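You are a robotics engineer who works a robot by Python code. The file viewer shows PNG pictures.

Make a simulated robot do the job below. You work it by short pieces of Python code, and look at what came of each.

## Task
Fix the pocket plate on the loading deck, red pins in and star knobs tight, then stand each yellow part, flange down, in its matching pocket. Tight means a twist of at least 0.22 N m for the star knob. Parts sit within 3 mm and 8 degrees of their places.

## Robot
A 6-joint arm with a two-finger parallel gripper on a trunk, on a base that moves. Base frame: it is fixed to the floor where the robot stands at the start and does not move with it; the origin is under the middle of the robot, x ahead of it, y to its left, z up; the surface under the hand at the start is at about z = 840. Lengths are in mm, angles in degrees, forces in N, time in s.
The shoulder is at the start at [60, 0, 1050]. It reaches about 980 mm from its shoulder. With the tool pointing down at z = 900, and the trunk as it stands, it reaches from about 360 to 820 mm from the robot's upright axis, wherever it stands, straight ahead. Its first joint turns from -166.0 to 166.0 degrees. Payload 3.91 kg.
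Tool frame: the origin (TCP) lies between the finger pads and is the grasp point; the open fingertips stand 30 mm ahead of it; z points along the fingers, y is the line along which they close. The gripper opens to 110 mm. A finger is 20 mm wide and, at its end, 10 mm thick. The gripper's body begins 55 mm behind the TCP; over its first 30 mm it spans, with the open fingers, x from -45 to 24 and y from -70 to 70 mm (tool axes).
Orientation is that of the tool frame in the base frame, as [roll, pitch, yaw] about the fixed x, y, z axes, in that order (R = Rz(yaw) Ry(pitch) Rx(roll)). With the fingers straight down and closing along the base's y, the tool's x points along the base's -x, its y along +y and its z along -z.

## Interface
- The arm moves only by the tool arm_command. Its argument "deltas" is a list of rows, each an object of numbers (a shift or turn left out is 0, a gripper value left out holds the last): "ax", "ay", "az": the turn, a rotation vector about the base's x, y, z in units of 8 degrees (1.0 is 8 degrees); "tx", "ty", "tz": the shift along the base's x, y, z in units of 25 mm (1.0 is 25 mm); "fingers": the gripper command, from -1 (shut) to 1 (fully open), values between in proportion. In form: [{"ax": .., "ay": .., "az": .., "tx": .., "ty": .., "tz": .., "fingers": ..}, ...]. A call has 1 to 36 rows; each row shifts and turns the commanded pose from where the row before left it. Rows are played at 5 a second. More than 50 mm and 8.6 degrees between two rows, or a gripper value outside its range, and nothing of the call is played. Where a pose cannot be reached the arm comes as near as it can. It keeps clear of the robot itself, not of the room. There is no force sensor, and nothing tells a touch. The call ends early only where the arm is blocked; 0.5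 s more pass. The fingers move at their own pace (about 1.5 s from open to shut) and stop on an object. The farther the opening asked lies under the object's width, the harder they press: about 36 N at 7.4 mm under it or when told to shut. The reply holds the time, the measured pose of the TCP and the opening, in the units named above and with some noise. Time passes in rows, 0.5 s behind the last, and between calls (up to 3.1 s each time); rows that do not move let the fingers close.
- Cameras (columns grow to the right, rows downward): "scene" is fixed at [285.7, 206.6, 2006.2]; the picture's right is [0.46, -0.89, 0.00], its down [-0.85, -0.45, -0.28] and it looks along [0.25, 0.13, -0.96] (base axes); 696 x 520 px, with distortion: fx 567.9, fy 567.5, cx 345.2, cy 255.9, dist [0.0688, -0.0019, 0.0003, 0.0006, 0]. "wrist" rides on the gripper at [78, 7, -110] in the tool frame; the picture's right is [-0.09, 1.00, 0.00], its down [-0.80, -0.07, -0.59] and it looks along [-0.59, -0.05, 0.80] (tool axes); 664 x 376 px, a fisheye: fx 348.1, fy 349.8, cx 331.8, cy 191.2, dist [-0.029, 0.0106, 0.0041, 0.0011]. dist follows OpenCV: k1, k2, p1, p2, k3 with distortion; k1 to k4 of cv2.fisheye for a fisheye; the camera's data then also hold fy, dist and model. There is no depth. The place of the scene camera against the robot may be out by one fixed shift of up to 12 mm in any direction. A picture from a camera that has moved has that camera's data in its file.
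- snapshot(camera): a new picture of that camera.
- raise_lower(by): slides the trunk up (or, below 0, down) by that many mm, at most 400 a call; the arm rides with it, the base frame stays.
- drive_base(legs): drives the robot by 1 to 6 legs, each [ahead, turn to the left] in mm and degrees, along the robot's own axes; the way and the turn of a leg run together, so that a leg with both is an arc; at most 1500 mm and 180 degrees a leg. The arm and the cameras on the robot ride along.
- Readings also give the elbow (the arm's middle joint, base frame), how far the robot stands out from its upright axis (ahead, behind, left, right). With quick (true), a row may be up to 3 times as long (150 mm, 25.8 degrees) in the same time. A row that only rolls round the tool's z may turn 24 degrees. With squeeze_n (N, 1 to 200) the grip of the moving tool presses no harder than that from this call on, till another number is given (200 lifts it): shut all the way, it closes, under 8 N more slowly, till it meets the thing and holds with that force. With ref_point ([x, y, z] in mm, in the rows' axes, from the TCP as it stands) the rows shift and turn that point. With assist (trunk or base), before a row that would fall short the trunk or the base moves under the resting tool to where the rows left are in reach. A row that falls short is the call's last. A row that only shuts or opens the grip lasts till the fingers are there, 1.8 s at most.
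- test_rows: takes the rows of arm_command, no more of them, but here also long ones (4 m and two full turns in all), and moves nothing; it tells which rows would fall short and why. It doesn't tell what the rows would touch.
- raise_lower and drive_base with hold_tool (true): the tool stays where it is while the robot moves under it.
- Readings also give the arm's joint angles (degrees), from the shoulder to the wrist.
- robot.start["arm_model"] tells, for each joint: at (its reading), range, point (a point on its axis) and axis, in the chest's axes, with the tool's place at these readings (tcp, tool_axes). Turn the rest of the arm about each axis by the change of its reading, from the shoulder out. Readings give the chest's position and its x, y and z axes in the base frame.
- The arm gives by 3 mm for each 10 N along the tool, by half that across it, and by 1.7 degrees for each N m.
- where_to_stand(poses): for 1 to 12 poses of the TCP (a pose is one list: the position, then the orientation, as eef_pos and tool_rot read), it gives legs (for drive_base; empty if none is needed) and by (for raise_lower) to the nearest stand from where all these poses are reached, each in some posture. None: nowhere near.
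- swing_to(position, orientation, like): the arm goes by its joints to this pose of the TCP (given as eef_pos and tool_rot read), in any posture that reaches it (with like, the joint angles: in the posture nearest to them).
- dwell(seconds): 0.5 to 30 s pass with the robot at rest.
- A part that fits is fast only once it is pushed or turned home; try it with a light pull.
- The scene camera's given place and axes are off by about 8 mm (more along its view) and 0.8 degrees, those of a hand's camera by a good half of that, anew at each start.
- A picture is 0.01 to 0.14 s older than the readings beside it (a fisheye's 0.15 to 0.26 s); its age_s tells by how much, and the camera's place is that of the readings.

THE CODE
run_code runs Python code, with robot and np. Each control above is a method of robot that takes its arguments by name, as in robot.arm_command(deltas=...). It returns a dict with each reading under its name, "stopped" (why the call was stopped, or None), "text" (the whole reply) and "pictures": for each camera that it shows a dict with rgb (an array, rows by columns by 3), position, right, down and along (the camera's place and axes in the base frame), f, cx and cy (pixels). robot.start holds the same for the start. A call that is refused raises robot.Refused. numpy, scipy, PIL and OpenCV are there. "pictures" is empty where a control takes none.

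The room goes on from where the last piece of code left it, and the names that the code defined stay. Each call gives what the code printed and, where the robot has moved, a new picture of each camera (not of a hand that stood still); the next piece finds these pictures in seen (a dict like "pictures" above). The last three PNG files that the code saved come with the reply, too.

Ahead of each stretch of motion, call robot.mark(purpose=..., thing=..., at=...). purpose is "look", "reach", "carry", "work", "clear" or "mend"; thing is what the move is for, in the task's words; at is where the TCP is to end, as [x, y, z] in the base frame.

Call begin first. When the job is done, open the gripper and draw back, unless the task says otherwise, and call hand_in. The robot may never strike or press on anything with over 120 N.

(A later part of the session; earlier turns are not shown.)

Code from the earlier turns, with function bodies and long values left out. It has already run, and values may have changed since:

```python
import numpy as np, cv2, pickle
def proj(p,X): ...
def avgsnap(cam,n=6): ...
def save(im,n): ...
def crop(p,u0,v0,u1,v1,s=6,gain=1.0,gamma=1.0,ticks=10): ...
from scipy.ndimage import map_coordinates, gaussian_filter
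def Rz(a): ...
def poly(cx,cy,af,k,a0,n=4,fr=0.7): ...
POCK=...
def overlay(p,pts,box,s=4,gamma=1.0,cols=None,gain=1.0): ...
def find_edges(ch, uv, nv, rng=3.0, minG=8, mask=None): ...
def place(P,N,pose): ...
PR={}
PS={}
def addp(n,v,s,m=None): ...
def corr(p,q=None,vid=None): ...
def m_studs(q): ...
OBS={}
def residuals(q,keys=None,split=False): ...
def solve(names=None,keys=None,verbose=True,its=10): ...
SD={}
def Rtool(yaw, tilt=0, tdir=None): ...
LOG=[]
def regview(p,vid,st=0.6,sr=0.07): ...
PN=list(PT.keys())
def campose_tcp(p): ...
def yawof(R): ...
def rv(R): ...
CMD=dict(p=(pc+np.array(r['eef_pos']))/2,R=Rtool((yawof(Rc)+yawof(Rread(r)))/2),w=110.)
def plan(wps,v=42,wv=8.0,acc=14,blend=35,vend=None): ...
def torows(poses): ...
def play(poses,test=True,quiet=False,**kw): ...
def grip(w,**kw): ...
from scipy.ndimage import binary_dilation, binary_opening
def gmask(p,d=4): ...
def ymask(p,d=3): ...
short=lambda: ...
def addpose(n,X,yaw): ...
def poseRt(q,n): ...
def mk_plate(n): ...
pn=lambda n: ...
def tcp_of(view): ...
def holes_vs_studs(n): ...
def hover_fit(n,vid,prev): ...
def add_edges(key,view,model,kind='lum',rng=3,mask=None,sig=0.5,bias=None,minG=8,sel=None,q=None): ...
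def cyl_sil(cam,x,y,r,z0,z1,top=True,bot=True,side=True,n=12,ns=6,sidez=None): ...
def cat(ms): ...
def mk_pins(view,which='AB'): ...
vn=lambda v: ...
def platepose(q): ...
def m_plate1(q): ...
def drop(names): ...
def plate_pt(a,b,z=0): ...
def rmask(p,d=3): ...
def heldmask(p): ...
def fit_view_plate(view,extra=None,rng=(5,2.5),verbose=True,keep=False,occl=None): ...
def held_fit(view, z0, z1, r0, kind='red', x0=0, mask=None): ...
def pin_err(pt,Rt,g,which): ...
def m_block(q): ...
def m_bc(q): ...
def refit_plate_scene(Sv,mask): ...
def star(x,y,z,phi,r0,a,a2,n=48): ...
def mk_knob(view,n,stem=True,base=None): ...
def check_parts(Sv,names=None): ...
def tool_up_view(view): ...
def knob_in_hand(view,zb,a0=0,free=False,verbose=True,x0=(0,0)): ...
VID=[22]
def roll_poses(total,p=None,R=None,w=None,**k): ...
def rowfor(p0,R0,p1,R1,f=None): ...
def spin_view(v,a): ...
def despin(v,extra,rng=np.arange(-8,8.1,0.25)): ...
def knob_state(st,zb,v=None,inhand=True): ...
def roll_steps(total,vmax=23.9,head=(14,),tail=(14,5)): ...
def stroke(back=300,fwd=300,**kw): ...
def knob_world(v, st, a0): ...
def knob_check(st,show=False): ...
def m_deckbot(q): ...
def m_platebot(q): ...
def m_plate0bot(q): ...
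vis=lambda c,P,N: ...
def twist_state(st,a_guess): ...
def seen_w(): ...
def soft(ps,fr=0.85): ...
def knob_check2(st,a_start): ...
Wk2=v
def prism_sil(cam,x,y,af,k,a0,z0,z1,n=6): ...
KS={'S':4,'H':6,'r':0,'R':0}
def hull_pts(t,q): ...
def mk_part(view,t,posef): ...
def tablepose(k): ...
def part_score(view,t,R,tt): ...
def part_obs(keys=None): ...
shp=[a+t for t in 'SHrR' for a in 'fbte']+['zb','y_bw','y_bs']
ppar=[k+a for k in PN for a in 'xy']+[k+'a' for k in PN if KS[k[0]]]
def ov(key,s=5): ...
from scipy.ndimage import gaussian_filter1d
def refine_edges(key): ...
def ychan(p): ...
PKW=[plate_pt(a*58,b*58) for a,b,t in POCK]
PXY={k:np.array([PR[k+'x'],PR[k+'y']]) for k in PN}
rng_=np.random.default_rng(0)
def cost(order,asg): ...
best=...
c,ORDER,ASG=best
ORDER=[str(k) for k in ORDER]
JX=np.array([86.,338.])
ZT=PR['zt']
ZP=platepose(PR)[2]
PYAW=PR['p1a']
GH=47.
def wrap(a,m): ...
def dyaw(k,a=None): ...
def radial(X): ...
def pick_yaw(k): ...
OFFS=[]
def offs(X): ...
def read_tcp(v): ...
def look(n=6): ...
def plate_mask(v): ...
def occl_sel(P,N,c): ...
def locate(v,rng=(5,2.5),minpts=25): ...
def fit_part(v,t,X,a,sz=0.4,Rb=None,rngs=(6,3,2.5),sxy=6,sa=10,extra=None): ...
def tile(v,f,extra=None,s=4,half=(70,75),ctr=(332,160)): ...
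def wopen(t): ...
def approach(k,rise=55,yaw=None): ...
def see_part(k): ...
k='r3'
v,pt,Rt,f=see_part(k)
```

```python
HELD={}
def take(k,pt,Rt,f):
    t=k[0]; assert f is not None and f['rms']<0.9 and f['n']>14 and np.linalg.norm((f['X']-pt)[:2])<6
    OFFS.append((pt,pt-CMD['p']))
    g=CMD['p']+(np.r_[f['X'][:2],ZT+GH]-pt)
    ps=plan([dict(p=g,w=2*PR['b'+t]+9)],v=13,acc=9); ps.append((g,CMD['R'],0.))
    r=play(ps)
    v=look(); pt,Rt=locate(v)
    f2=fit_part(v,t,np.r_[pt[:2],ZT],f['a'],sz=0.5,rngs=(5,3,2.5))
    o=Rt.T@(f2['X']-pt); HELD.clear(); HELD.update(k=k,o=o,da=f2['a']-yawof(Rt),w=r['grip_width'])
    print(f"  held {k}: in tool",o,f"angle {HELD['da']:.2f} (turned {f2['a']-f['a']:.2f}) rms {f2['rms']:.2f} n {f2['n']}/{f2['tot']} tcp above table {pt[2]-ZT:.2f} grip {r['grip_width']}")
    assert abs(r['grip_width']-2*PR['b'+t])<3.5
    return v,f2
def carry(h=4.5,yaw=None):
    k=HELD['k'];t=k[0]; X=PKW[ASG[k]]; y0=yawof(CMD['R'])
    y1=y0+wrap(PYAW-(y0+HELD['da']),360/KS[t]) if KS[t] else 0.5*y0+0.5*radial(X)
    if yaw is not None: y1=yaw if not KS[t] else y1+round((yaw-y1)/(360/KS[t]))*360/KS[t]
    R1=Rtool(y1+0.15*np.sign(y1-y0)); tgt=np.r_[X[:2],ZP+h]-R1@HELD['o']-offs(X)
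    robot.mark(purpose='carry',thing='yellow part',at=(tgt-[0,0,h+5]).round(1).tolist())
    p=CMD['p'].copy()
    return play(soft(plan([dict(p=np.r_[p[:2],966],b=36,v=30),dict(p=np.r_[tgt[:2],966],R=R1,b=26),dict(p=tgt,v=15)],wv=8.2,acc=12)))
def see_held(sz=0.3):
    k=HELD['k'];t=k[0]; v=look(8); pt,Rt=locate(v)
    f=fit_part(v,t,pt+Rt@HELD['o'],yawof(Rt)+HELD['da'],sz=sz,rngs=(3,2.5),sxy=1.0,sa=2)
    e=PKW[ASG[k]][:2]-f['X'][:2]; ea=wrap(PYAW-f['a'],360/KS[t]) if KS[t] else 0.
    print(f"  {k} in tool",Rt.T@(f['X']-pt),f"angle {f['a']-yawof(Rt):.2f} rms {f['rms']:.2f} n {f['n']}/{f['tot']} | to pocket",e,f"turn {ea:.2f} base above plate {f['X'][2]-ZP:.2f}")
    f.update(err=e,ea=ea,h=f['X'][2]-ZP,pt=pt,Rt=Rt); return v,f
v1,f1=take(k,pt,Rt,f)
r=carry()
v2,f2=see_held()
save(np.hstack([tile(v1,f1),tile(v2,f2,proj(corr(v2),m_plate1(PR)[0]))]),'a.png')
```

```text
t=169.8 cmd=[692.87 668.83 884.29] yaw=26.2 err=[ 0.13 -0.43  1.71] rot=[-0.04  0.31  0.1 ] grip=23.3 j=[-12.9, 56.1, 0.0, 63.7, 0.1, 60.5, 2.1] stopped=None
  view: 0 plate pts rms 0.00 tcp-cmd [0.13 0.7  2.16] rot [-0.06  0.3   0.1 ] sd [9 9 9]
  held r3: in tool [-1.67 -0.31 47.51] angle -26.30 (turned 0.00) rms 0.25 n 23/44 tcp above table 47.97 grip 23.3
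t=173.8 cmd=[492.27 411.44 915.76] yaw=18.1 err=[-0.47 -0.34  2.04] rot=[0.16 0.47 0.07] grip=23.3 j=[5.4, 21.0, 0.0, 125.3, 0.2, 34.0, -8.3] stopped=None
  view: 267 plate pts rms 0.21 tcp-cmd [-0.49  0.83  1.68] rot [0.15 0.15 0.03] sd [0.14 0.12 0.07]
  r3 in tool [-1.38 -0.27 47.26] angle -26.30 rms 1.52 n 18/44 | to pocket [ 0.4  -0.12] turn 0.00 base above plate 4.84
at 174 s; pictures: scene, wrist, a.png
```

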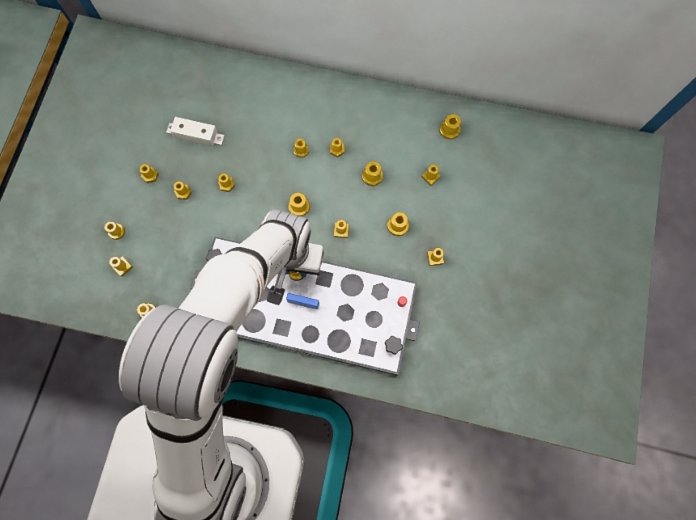

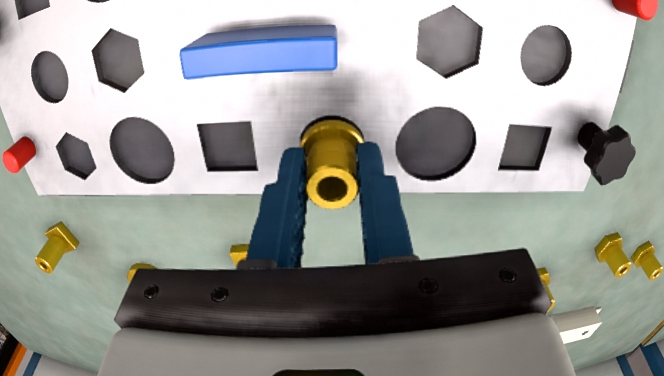

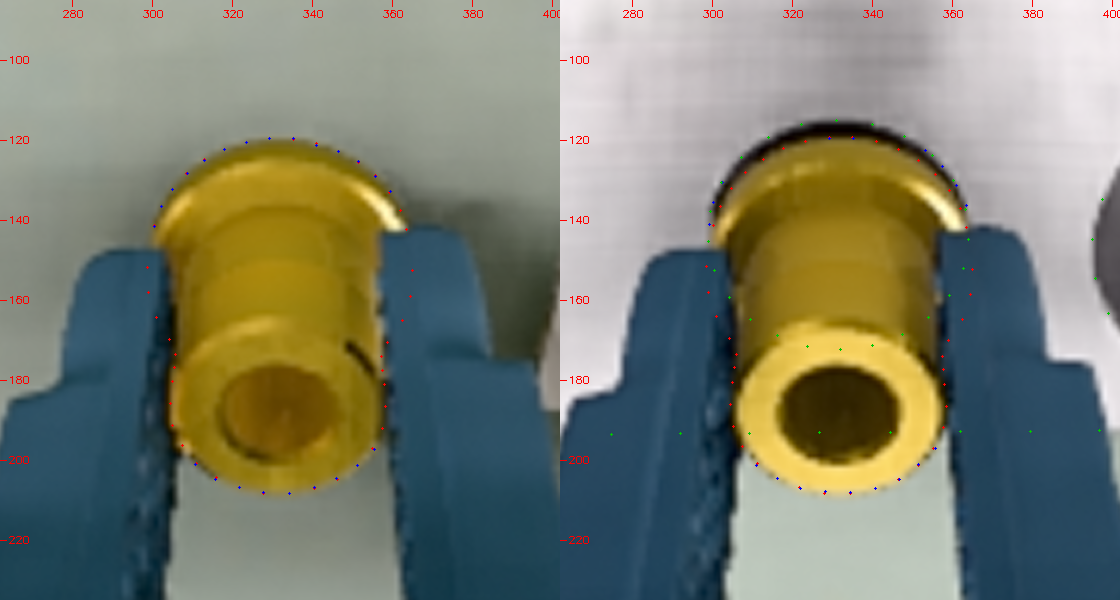

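```python
def shift_check(v):
    # compare the top's far rim with the picture taken at the grasp
    f=HELD['f']; top=f['e'][f['e'][:,1]>175]; n=top-np.array([332,top[:,1].max()-25]); n/=np.linalg.norm(n,axis=1)[:,None]
    e,ok,m=find_edges(ychan(v),top,n,3,8); OBS['t']=dict(view=v,e=e[ok],n=n[ok],idx=np.where(ok)[0]); refine_edges('t'); o=OBS.pop('t')
    return float(np.median(((o['e']-top[o['idx']])*o['n']).sum(1))) if len(o['idx']) else np.nan
def see_held():
    k=HELD['k'];t=k[0]; v=look(8); pt,Rt=locate(v)
    X=pt+Rt@HELD['o']; e=PKW[ASG[k]][:2]-X[:2]; ea=wrap(PYAW-yawof(Rt)-HELD['da'],360/KS[t]) if KS[t] else 0.
    sc=shift_check(v)
    print(f"  {k} to pocket",e,f"turn {ea:.2f} base above plate {X[2]-ZP:.2f} | top rim shift {sc:.2f} px, grip {LOG[-1]['grip_width']}")
    f=dict(HELD['f']); f.update(err=e,ea=ea,h=X[2]-ZP,pt=pt,Rt=Rt,sc=sc); return v,f
HELD['f']=f1
v2,f2=see_held()
def enter(f,depth=2.6):
    assert np.linalg.norm(f['err'])<4 and abs(f['ea'])<4 and abs(f['sc'])<1.0
    p=CMD['p']+np.r_[f['err'],0]; R1=Rz(f['ea']+(0.15*np.sign(f['ea']) if abs(f['ea'])>0.25 else 0))@CMD['R']; h=f['h']
    zs=[min(1.2,h*.3),h-1.2,h+0.4,h+depth-0.4,h+depth]
    return play([(p-[0,0,z],R1,0.) for z in zs],test=False)
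OFFS.append((f2['pt'],f2['pt']-CMD['p']))
r=enter(f2)
v3,f3=see_held()
save(np.hstack([tile(v2,f2,proj(corr(v2),m_plate1(PR)[0])),tile(v3,f3,proj(corr(v3),m_plate1(PR)[0]))]),'a.png')
```

```text
view: 267 plate pts rms 0.21 tcp-cmd [-0.49  0.83  1.68] rot [0.15 0.15 0.03] sd [0.14 0.12 0.07]
  r3 to pocket [ 0.12 -0.18] turn 0.00 base above plate 4.59 | top rim shift -0.04 px, grip 23.3
t=174.8 cmd=[492.39 411.27 908.57] yaw=18.1 err=[1.01 0.63 2.93] rot=[-0.03  0.41  0.07] grip=23.3 j=[5.4, 21.9, 0.0, 125.4, 0.2, 33.0, -8.3] stopped=None
  view: 266 plate pts rms 0.21 tcp-cmd [0.26 1.33 2.95] rot [0.13 0.26 0.04] sd [0.13 0.12 0.07]
  r3 to pocket [-0.66 -0.49] turn 0.00 base above plate -1.34 | top rim shift -0.23 px, grip 23.3
at 175 s; pictures: scene, wrist, a.png
```

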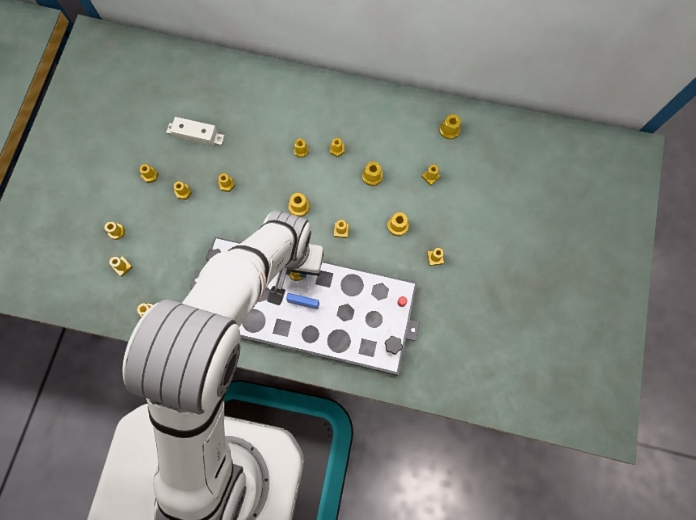

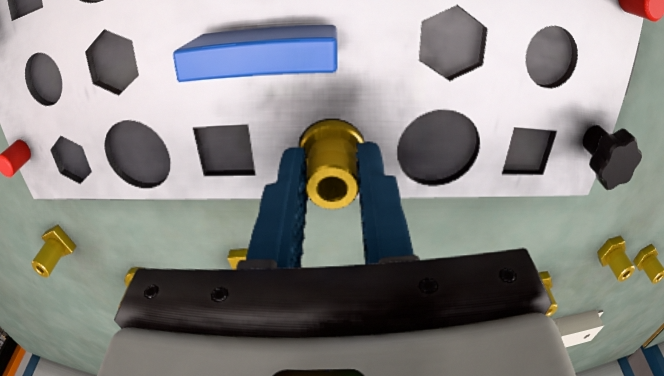

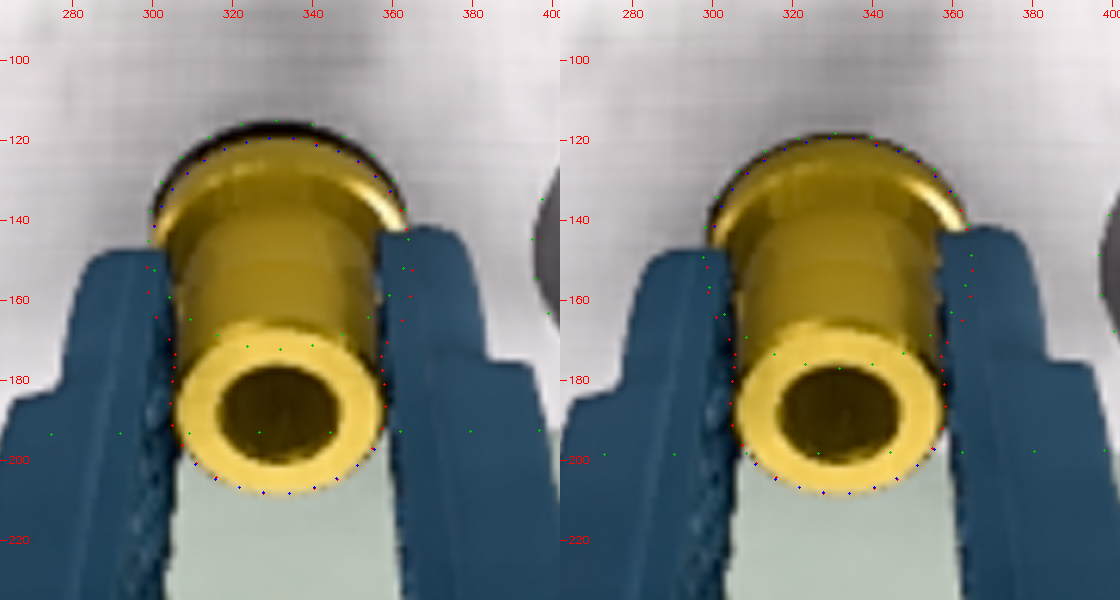

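```python
p=CMD['p']+np.r_[f3['err'],0]
r=play([(p,CMD['R'],0.),(p-[0,0,1.2],CMD['R'],0.),(p-[0,0,2.0],CMD['R'],0.),(p-[0,0,2.2],CMD['R'],0.)],test=False)
v4,f4=see_held()
save(tile(v4,f4,proj(corr(v4),m_plate1(PR)[0])),'a.png')
```

```text
t=176.0 cmd=[491.72 410.78 906.37] yaw=18.1 err=[ 0.58 -0.78  1.63] rot=[0.13 0.25 0.07] grip=23.3 j=[5.4, 22.1, 0.0, 125.6, 0.2, 32.6, -8.3] stopped=None
  view: 268 plate pts rms 0.20 tcp-cmd [0.23 1.33 2.02] rot [0.15 0.18 0.03] sd [0.13 0.11 0.07]
  r3 to pocket [-0.03 -0.01] turn 0.00 base above plate -4.47 | top rim shift 0.10 px, grip 23.3
at 176 s; pictures: scene, wrist, a.png
```

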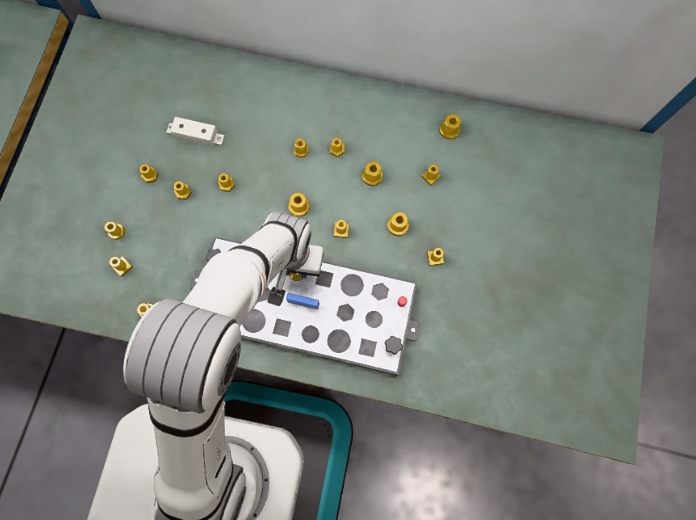

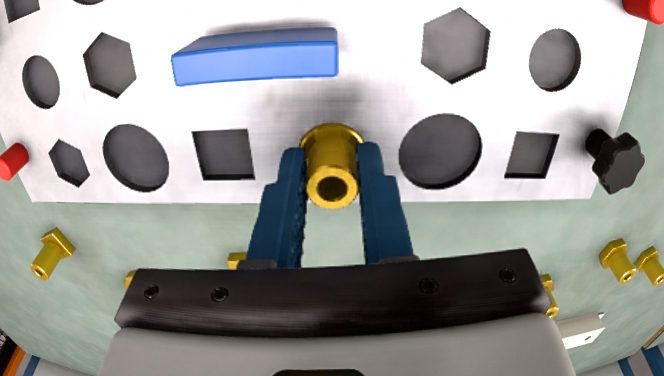

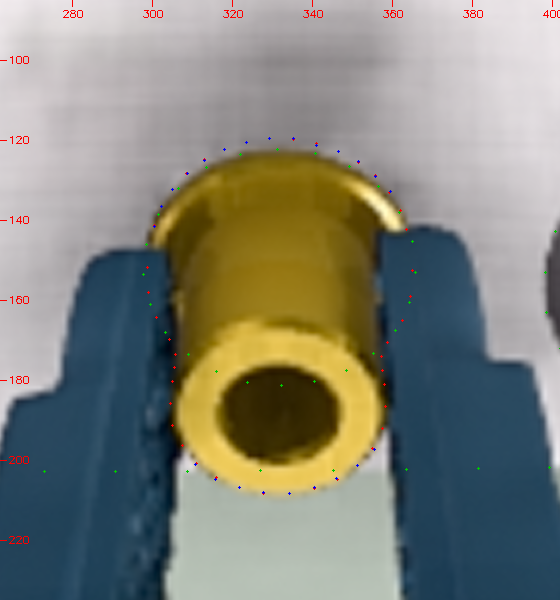

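```python
p=CMD['p'].copy()
r=play([(p-[0,0,1.8],CMD['R'],0.),(p-[0,0,2.6],CMD['R'],0.)],test=False)
v5,f5=see_held()
```

```text
t=176.6 cmd=[491.72 410.78 903.77] yaw=18.1 err=[0.38 0.52 3.53] rot=[0.06 0.13 0.07] grip=23.3 j=[5.4, 22.2, 0.0, 125.7, 0.1, 32.3, -8.2] stopped=None
  view: 266 plate pts rms 0.20 tcp-cmd [0.49 1.44 3.42] rot [0.12 0.13 0.03] sd [0.12 0.11 0.07]
  r3 to pocket [-0.33 -0.1 ] turn 0.00 base above plate -5.67 | top rim shift 0.08 px, grip 23.3
at 177 s; pictures: scene, wrist
```

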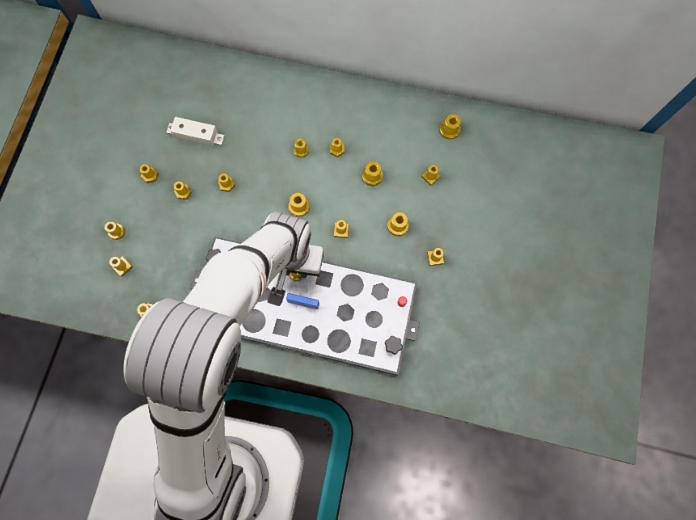

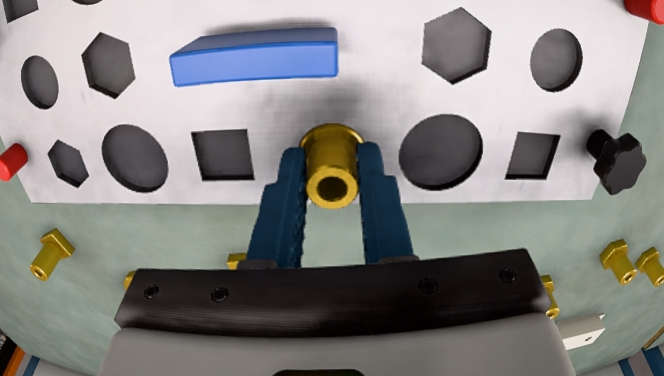

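```python
DONE=[]
def release(extra_down=0.):
    k=HELD['k']; w=2*PR['b'+k[0]]+11; p=CMD['p']-[0,0,extra_down]
    robot.mark(purpose='clear',thing='yellow part',at=(p+[0,0,55]).round(1).tolist())
    r=play([(p,CMD['R'],w)],test=False,quiet=True); DONE.append(k); return r
release()
k='R1'; r=play(approach(k))
v,pt,Rt,f=see_part(k); a=tile(v,f)
v1,f1=take(k,pt,Rt,f); HELD['f']=f1
r=carry()
v2,f2=see_held()
save(np.hstack([a,tile(v1,f1),tile(v2,f2,proj(corr(v2),m_plate1(PR)[0]))]),'a.png')
```

```text
t=180.2 cmd=[629.79 481.56 916.45] yaw=17.0 err=[0.01 0.14 3.75] rot=[ 0.15 -0.16  0.05] grip=50.2 j=[0.8, 36.3, 0.0, 96.8, 0.2, 46.7, -2.4] stopped=None
  view: 0 plate pts rms 0.00 tcp-cmd [-0.49  0.47  3.34] rot [ 0.17 -0.03 -0.03] sd [9 9 9]
  R1: moved by [ 0.47 -0.42  0.01] yaw 0.0 (was 0.0) rms 0.28 n 34/36 in tool [-0.27 -0.58 81.31]
t=182.1 cmd=[630.27 481.32 882.13] yaw=17.0 err=[ 1.43 -0.42  0.57] rot=[ 0.12 -0.07  0.05] grip=33.1 j=[0.9, 39.6, 0.0, 97.5, 0.1, 42.9, -2.5] stopped=None
  view: 0 plate pts rms 0.00 tcp-cmd [0.29 0.46 1.01] rot [0.26 0.14 0.14] sd [9 9 9]
  held R1: in tool [ 1.42 -0.29 45.08] angle -17.19 (turned 0.00) rms 0.35 n 24/40 tcp above table 44.67 grip 33.1
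t=185.2 cmd=[481.36 468.76 912.86] yaw=17.9 err=[1.14 0.14 1.44] rot=[0.   0.   0.14] grip=33.1 j=[-2.6, 21.6, 0.0, 124.9, 0.0, 33.6, 0.2] stopped=None
  view: 212 plate pts rms 0.23 tcp-cmd [0.96 1.01 2.34] rot [ 0.01 -0.05  0.09] sd [0.14 0.13 0.1 ]
  R1 to pocket [-1.49 -0.29] turn 0.00 base above plate 4.79 | top rim shift 0.33 px, grip 33.1
at 185 s; pictures: scene, wrist, a.png
```

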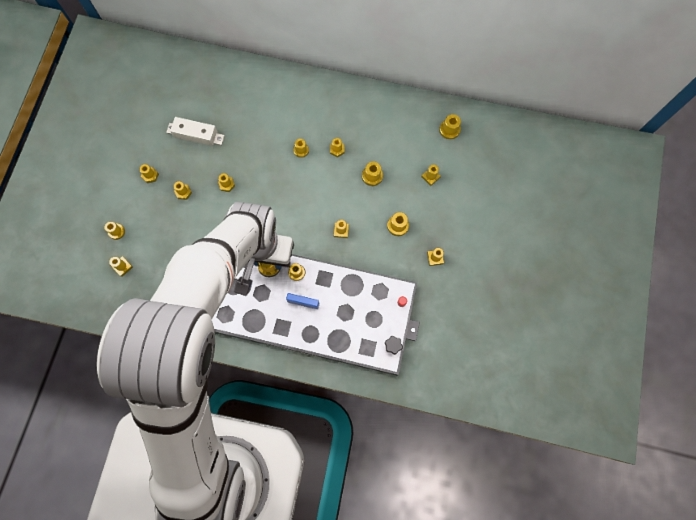

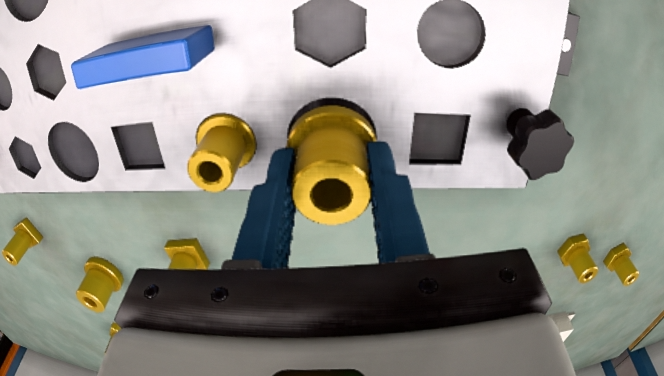

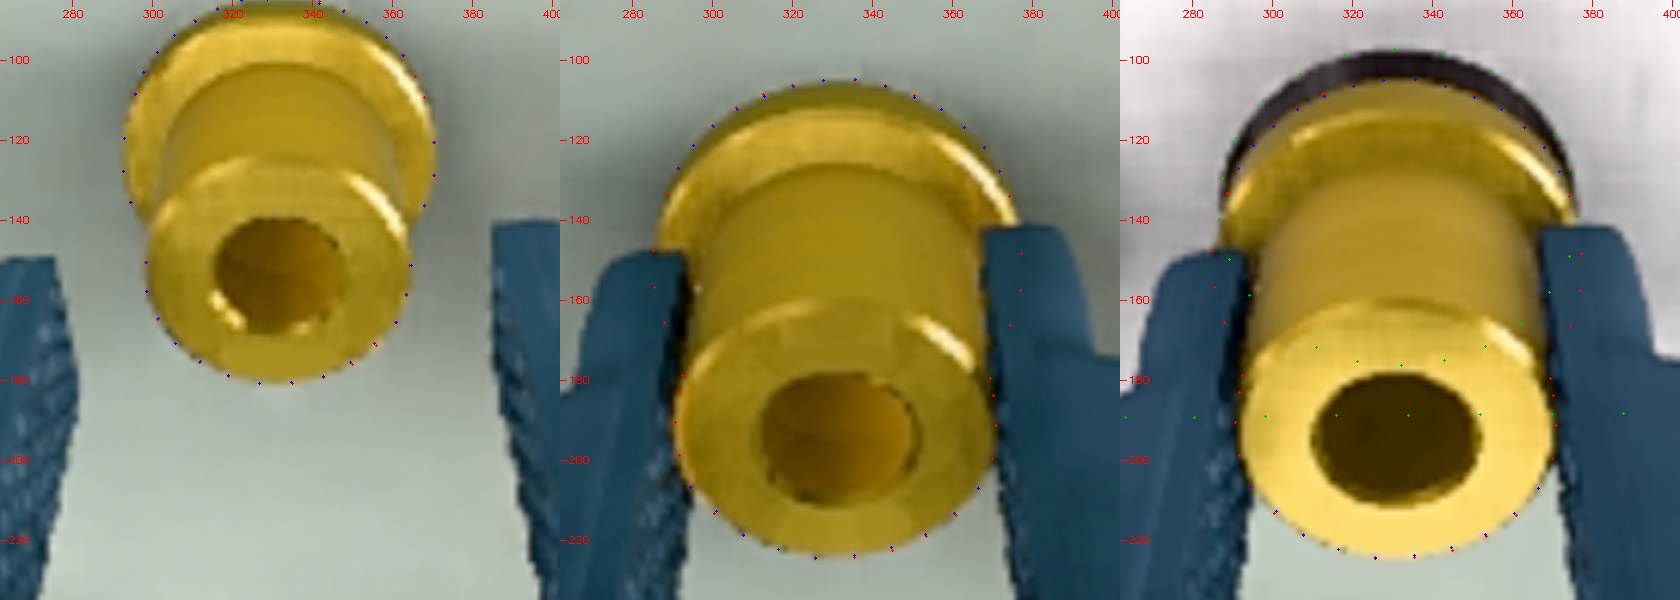

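```python
OFFS.append((f2['pt'],f2['pt']-CMD['p']))
r=enter(f2,3.4)
v3,f3=see_held()
save(tile(v3,f3,proj(corr(v3),m_plate1(PR)[0])),'a.png')
```

```text
t=187.0 cmd=[479.87 468.48 904.67] yaw=17.9 err=[2.23 0.82 3.13] rot=[0.   0.   0.14] grip=33.1 j=[-2.7, 22.4, 0.0, 125.4, -0.1, 32.2, 0.3] stopped=None
  view: 207 plate pts rms 0.22 tcp-cmd [0.32 1.   1.74] rot [ 0.04 -0.    0.1 ] sd [0.13 0.12 0.09]
  R1 to pocket [ 0.68 -0.02] turn 0.00 base above plate -4.00 | top rim shift 0.31 px, grip 33.1
at 187 s; pictures: scene, wrist, a.png
```

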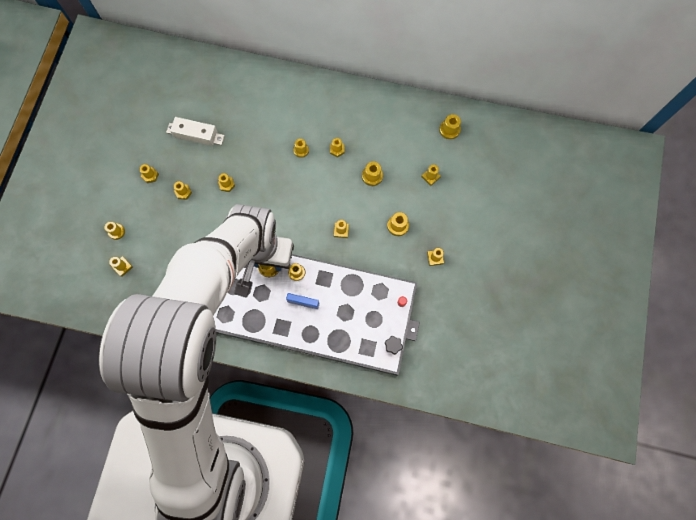

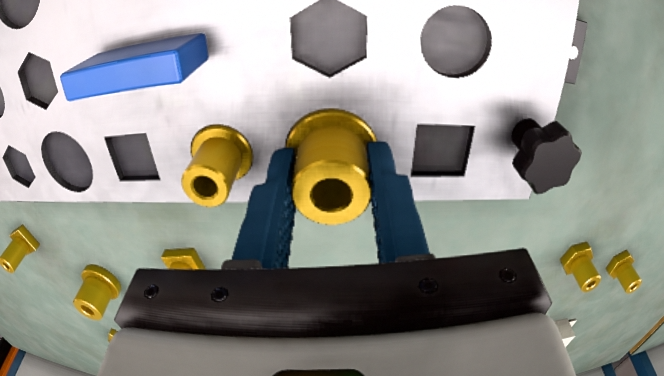

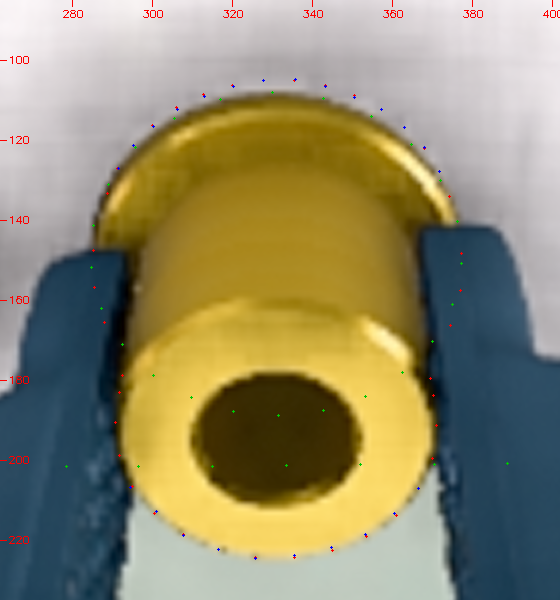

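```python
def seat_release(f):
    assert f['h']<-2.3
    k=HELD['k']; w=2*PR['b'+k[0]]+11; d=6.4+f['h']; p=CMD['p']+np.r_[0.6*f['err'],0]; R=CMD['R']
    play([(p-[0,0,d*.8],R,0.),(p-[0,0,d],R,0.)],test=False)
    v,g=see_held()
    assert g['h']<-4.2
    release()
def fetch(k,yaw=None,pyaw=None):
    play(approach(k,yaw=yaw))
    v,pt,Rt,f=see_part(k); a=tile(v,f) if f else None
    v1,f1=take(k,pt,Rt,f); HELD['f']=f1
    carry(yaw=pyaw)
    v2,f2=see_held(); OFFS.append((f2['pt'],f2['pt']-CMD['p']))
    return f2,[a,tile(v1,f1),tile(v2,f2,proj(corr(v2),m_plate1(PR)[0]))]
seat_release(f3)
f2,tl=fetch('H3'); save(np.hstack(tl),'a.png')
```

```text
t=187.5 cmd=[480.28 468.46 902.28] yaw=17.9 err=[-0.28  0.04  4.52] rot=[0.   0.   0.14] grip=33.1 j=[-2.7, 22.6, 0.0, 125.4, 0.0, 32.0, 0.2] stopped=None
  view: 203 plate pts rms 0.22 tcp-cmd [-0.09  1.01  3.03] rot [ 0.05 -0.06  0.09] sd [0.13 0.12 0.09]
  R1 to pocket [ 0.64 -0.03] turn 0.00 base above plate -5.11 | top rim shift 0.22 px, grip 33.1
t=191.2 cmd=[602.38 645.61 912.32] yaw=2.8 err=[0.62 0.39 1.58] rot=[ 0.19  0.31 -0.03] grip=38.3 j=[-15.1, 41.4, 0.0, 88.0, 0.4, 50.8, 27.7] stopped=None
  view: 8 plate pts rms 0.00 tcp-cmd [0.27 1.31 2.17] rot [ 0.22  0.22 -0.11] sd [9 9 9]
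  H3: moved by [ 0.92  0.   -0.07] yaw 17.8 (was 17.5) rms 0.38 n 30/32 in tool [-0.54 -1.21 76.08]
t=193.0 cmd=[602.68 644.71 883.3 ] yaw=2.8 err=[ 0.42 -0.61  1.9 ] rot=[ 0.09  0.3  -0.03] grip=20.9 j=[-15.0, 43.8, 0.0, 88.8, 0.4, 47.7, 27.5] stopped=None
  view: 5 plate pts rms 0.00 tcp-cmd [-0.37 -0.03  1.81] rot [ 0.21  0.27 -0.09] sd [9 9 9]
  held H3: in tool [-0.67 -0.34 46.76] angle 15.26 (turned 0.22) rms 0.29 n 18/36 tcp above table 46.64 grip 20.9
t=197.1 cmd=[464.26 285.1  914.72] yaw=28.7 err=[ 0.24 -1.4   1.38] rot=[0.18 0.1  0.3 ] grip=20.9 j=[23.6, 18.0, 0.0, 130.7, 0.1, 31.5, -37.0] stopped=None
  view: 293 plate pts rms 0.17 tcp-cmd [-0.63  0.38  2.04] rot [0.16 0.13 0.06] sd [0.12 0.09 0.09]
  H3 to pocket [0.55 0.33] turn -0.21 base above plate 4.66 | top rim shift 0.19 px, grip 20.9
at 197 s; pictures: scene, wrist, a.png
```

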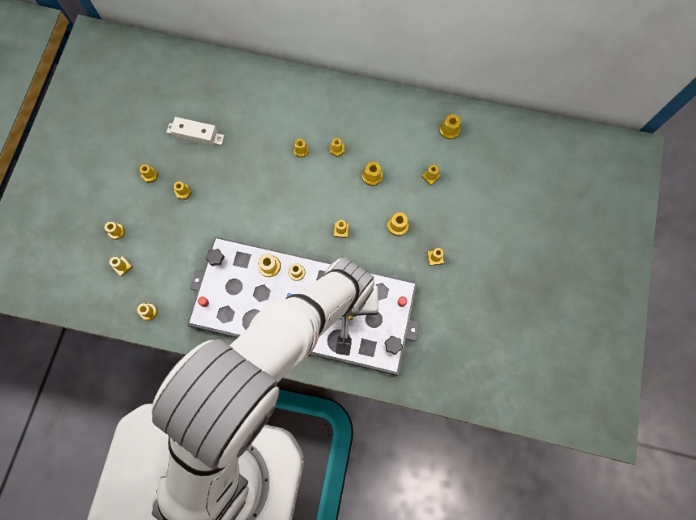

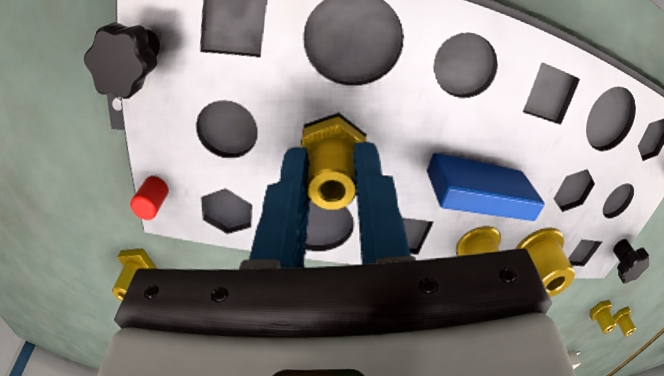

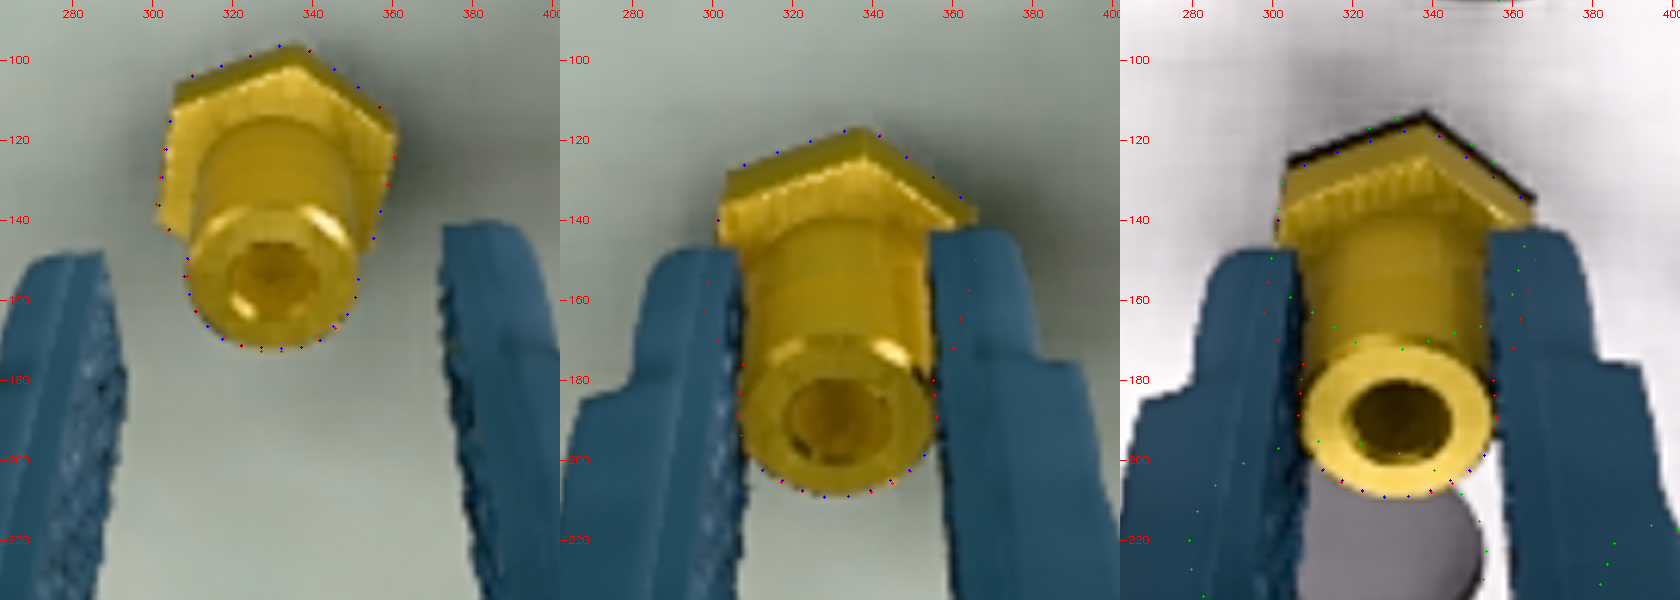

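```python
def insert(f,tries=3):
    enter(f,3.6); v,g=see_held()
    for i in range(tries):
        if g['h']<-2.3: break
        print('  rests on the rim: centring again'); assert abs(g['sc'])<1.5 and np.linalg.norm(g['err'])<2.5
        p=CMD['p']+np.r_[g['err']*1.15,0]; R=Rz(g['ea'])@CMD['R']
        play([(p,R,0.),(p-[0,0,.5 if i==0 else 0],R,0.)],test=False); v,g=see_held()
    return g,tile(v,g,proj(corr(v),m_plate1(PR)[0]))
def seat_release(f):
    assert f['h']<-2.3
    k=HELD['k']; w=2*PR['b'+k[0]]+11; d=max(6.3+f['h'],0.3); p=CMD['p']+np.r_[0.5*f['err'],0]; R=CMD['R']
    play([(p-[0,0,d*.85],R,0.),(p-[0,0,d],R,0.)],test=False,quiet=True)
    print('  seated: tcp above aim %.1f'%(LOG[-1]['eef_pos'][2]-CMD['p'][2]))
    release()
f3,tl=insert(f2); save(tl,'a.png')
```

```text
t=198.3 cmd=[464.81 285.43 906.46] yaw=28.5 err=[ 1.69 -0.53  1.84] rot=[ 0.13  0.18 -0.09] grip=20.9 j=[23.5, 19.3, 0.0, 130.9, 0.1, 30.1, -36.5] stopped=None
  view: 281 plate pts rms 0.18 tcp-cmd [-0.26  0.99  1.86] rot [ 0.16  0.1  -0.17] sd [0.12 0.08 0.09]
  H3 to pocket [-0.4 -0.6] turn 0.22 base above plate -3.78 | top rim shift 0.69 px, grip 20.9
at 198 s; pictures: scene, wrist, a.png
```

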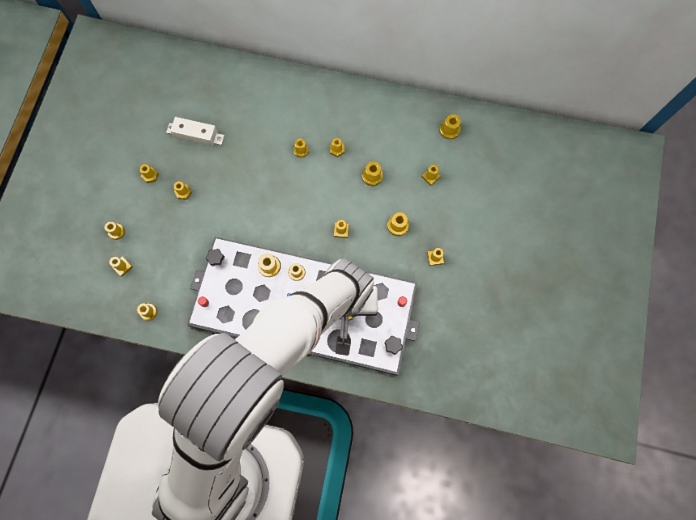

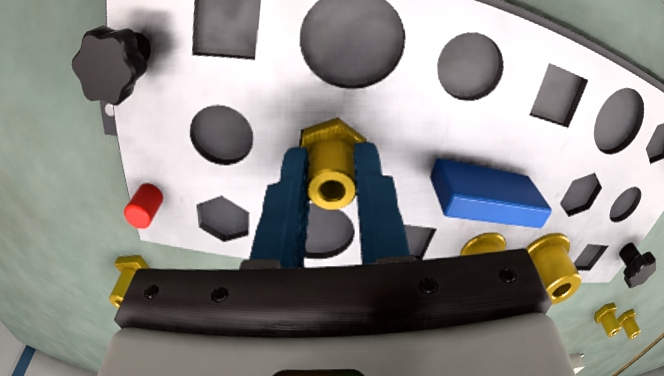

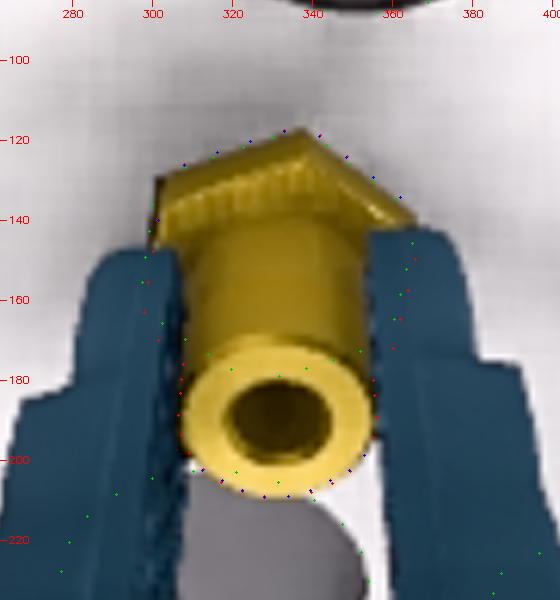

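```python
v=look(12); pt,Rt=locate(v); c=corr(v)
j=ASG['H3']; X=PKW[j]; P,N=poly(0,0,PR['aH'],6,0,12,1.0); Pw,_=place(P,N,[X[0],X[1],X[2],PYAW])
a=overlay(v,[proj(c,Pw)],(292,108,372,158),10,gamma=.7); b=crop(v,292,108,372,158,10,gamma=.7)
Sv=avgsnap('scene',8)
save(np.vstack([a,b]),'a.png')
g=fit_part(v,'H',pt+Rt@HELD['o'],yawof(Rt)+HELD['da'],sz=2,rngs=(3,2.5)); print(Rt.T@(g['X']-pt),g['rms'],g['n'],HELD['o'])
```

```text
view: 281 plate pts rms 0.18 tcp-cmd [-0.26  0.99  1.86] rot [ 0.15  0.1  -0.17] sd [0.12 0.08 0.09]
[-1.25 -0.49 47.09] 0.7157488367847356 15 [-0.67 -0.34 46.76]
at 198 s; pictures: a.png
```

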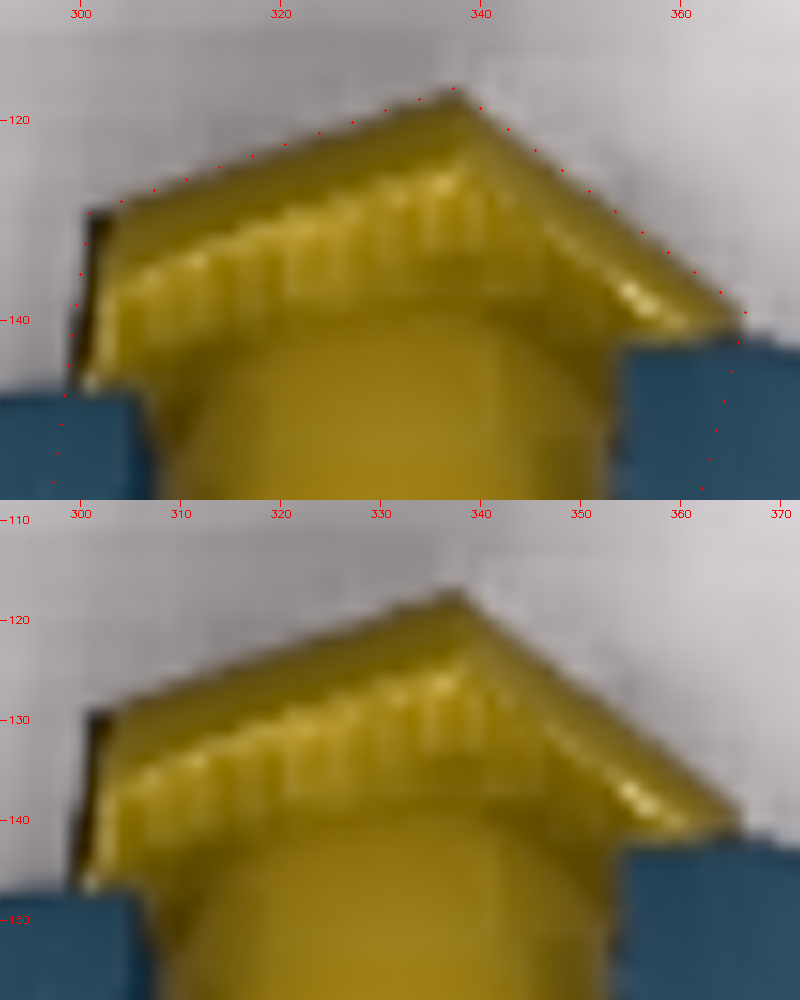

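```python
seat_release(f3)
f2,tl=fetch('R2'); f3,t3=insert(f2); save(np.hstack(tl[1:]+[t3]),'a.png')
```

```text
seated: tcp above aim 4.0
t=202.8 cmd=[687.61 272.86 916.45] yaw=6.4 err=[ 0.69 -0.56  1.95] rot=[-0.09 -0.11 -0.17] grip=50.3 j=[21.7, 41.5, 0.0, 87.2, -0.1, 51.2, -12.3] stopped=None
  view: 0 plate pts rms 0.00 tcp-cmd [ 0.12 -0.36  2.03] rot [-0.11 -0.2  -0.13] sd [9 9 9]
  R2: moved by [ 1.51 -0.52  0.26] yaw 0.0 (was 0.0) rms 0.33 n 36/38 in tool [-0.74  0.59 79.75]
t=204.5 cmd=[688.55 273.38 883.44] yaw=6.4 err=[-0.85 -0.48  1.66] rot=[-0.1  -0.01 -0.17] grip=33.4 j=[21.7, 44.3, 0.0, 87.7, -0.2, 47.9, -12.2] stopped=None
  view: 0 plate pts rms 0.00 tcp-cmd [-0.57  0.11  1.65] rot [-0.08 -0.05 -0.19] sd [9 9 9]
  held R2: in tool [ 0.68 -0.09 46.65] angle -6.18 (turned 0.00) rms 0.17 n 23/40 tcp above table 46.61 grip 33.4
t=208.4 cmd=[409.62 271.6  914.55] yaw=-2.7 err=[ 0.58 -1.4   1.35] rot=[ 0.   -0.    0.04] grip=33.4 j=[27.1, 12.9, 0.0, 139.4, -0.2, 27.8, -8.7] stopped=None
  view: 198 plate pts rms 0.15 tcp-cmd [-0.22  0.46  0.79] rot [-0.01  0.03 -0.04] sd [0.14 0.14 0.11]
  R2 to pocket [-0.19  0.13] turn 0.00 base above plate 3.35 | top rim shift 0.03 px, grip 33.4
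t=209.4 cmd=[409.43 271.73 907.6 ] yaw=-2.7 err=[ 1.57 -0.63  2.3 ] rot=[ 0.   -0.    0.04] grip=33.4 j=[27.1, 14.0, 0.0, 139.6, -0.2, 26.5, -8.7] stopped=None
  view: 189 plate pts rms 0.16 tcp-cmd [-0.1   0.5   2.48] rot [ 0.   -0.07 -0.02] sd [0.14 0.14 0.11]
  R2 to pocket [-0.2  -0.05] turn 0.00 base above plate -1.90 | top rim shift -0.02 px, grip 33.4
  rests on the rim: centring again
t=209.9 cmd=[409.2  271.67 907.1 ] yaw=-2.7 err=[ 1.7  -0.57  2.7 ] rot=[ 0.   -0.    0.04] grip=33.4 j=[27.1, 14.0, 0.0, 139.6, -0.2, 26.5, -8.7] stopped=None
  view: 182 plate pts rms 0.15 tcp-cmd [0.25 0.55 1.46] rot [ 0.01 -0.04 -0.02] sd [0.14 0.14 0.11]
  R2 to pocket [-0.29 -0.06] turn 0.00 base above plate -3.43 | top rim shift -0.03 px, grip 33.4
at 210 s; pictures: scene, wrist, a.png
```

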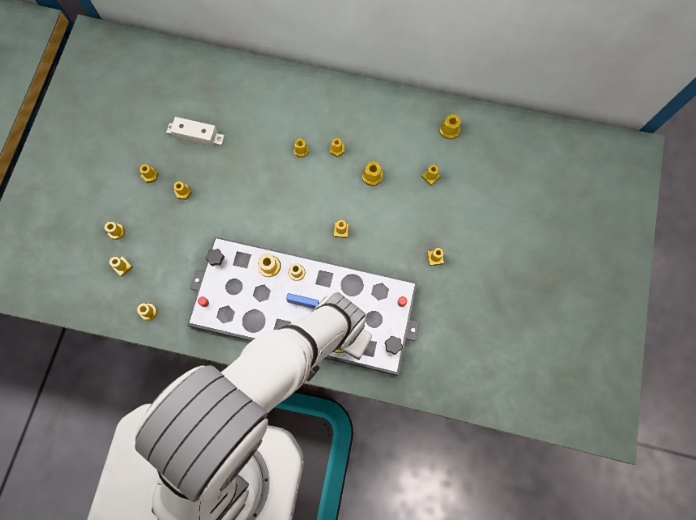

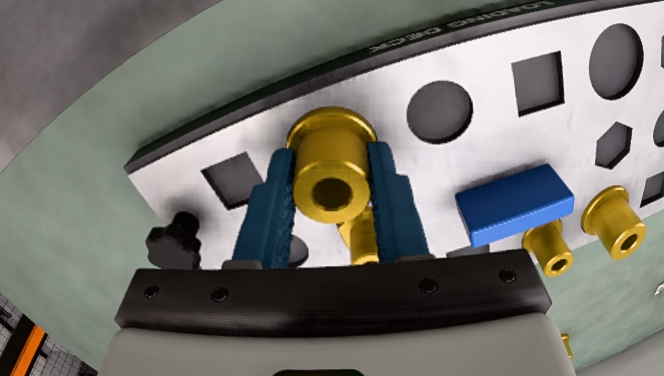

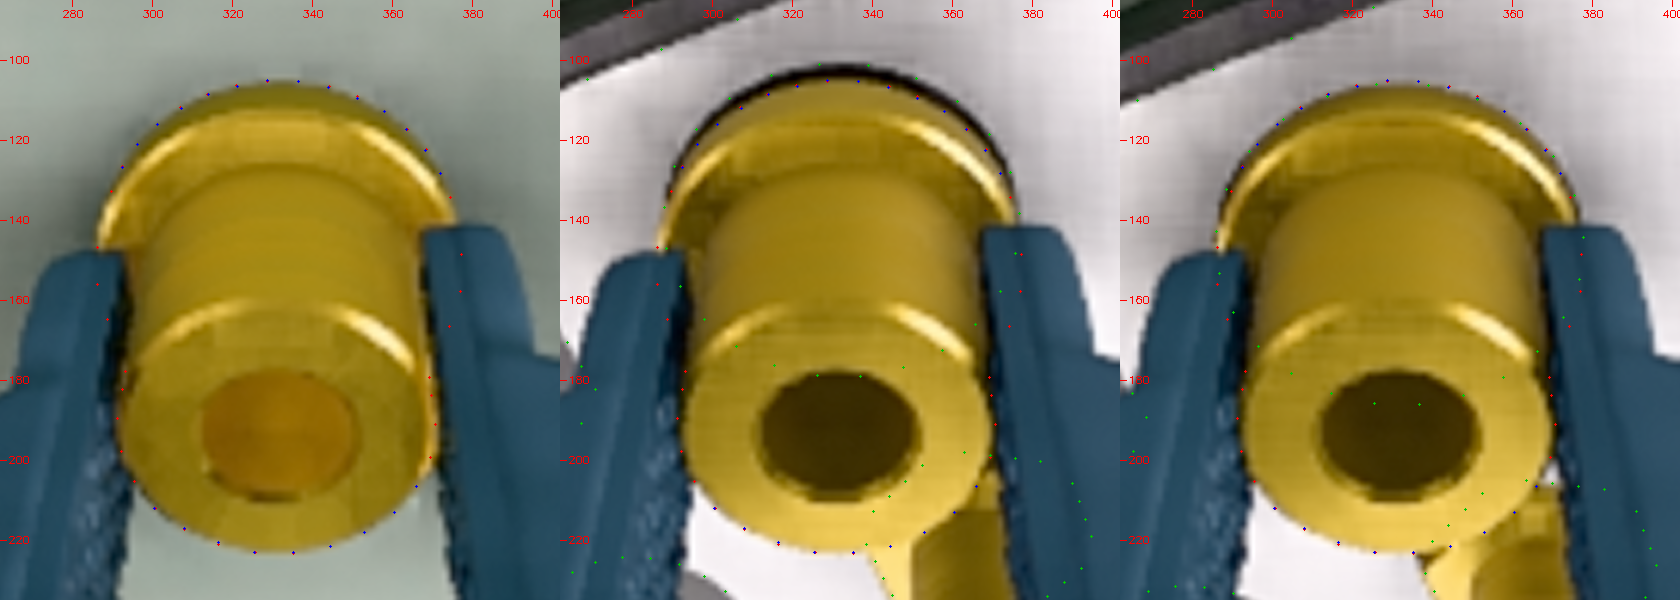

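```python
seat_release(f3)
k='R4'; X=np.array([PR['R4x'],PR['R4y'],ZT]); az=radial(X); Rk=Rtool(az,28); zax=Rk[:,2]
g4=X+[0,0,29.5]-17*zax; o4=offs(X)*[0,0,1]; hv=g4-46*zax-o4
p=CMD['p'].copy()
ps=soft(plan([dict(p=p+[0,0,55],b=22,v=28),dict(p=hv-38*zax,R=Rk,b=26,w=54),dict(p=hv,v=14)],wv=8.2,acc=12))
print(g4,robot.test_rows(deltas=torows(ps+[(g4,Rk,54.),(g4+[4,0,0],Rk,54.),(g4+[-10,0,60],Rk,54.)]))['text'])
robot.mark(purpose='reach',thing='yellow part',at=g4.round(1).tolist())
r=play(ps)
v=look(8); pt,Rt=tcp_of(v); print(pt-CMD['p'],rv(Rt@CMD['R'].T))
f=fit_part(v,'R',X,0,sz=0.4,rngs=(8,4,2.5)); print(f['X']-X,f['rms'],f['n'],f['tot'],f['sd'])
save(overlay(v,[f['uv'],f['e']],(232,60,432,260),4,gamma=.75,cols=[(255,0,0),(0,0,255)]),'a.png')
```

```text
seated: tcp above aim 2.9
[935.25 269.77 882.98] every row is in reach
t=215.5 cmd=[913.73 271.5  921.92] yaw=-4.6 err=[ 0.87 -0.9   2.28] rot=[0.1  0.09 0.14] grip=53.4 j=[20.3, 63.4, 0.0, 46.5, 0.3, 42.3, -0.3] stopped=None
[ 0.05 -0.25  2.6 ] [0.16 0.21 0.17]
[ 3.24 -0.86 -0.03] 0.33162831330003845 50 50 [0.27 0.07 0.21]
at 215 s; pictures: scene, wrist, a.png
```

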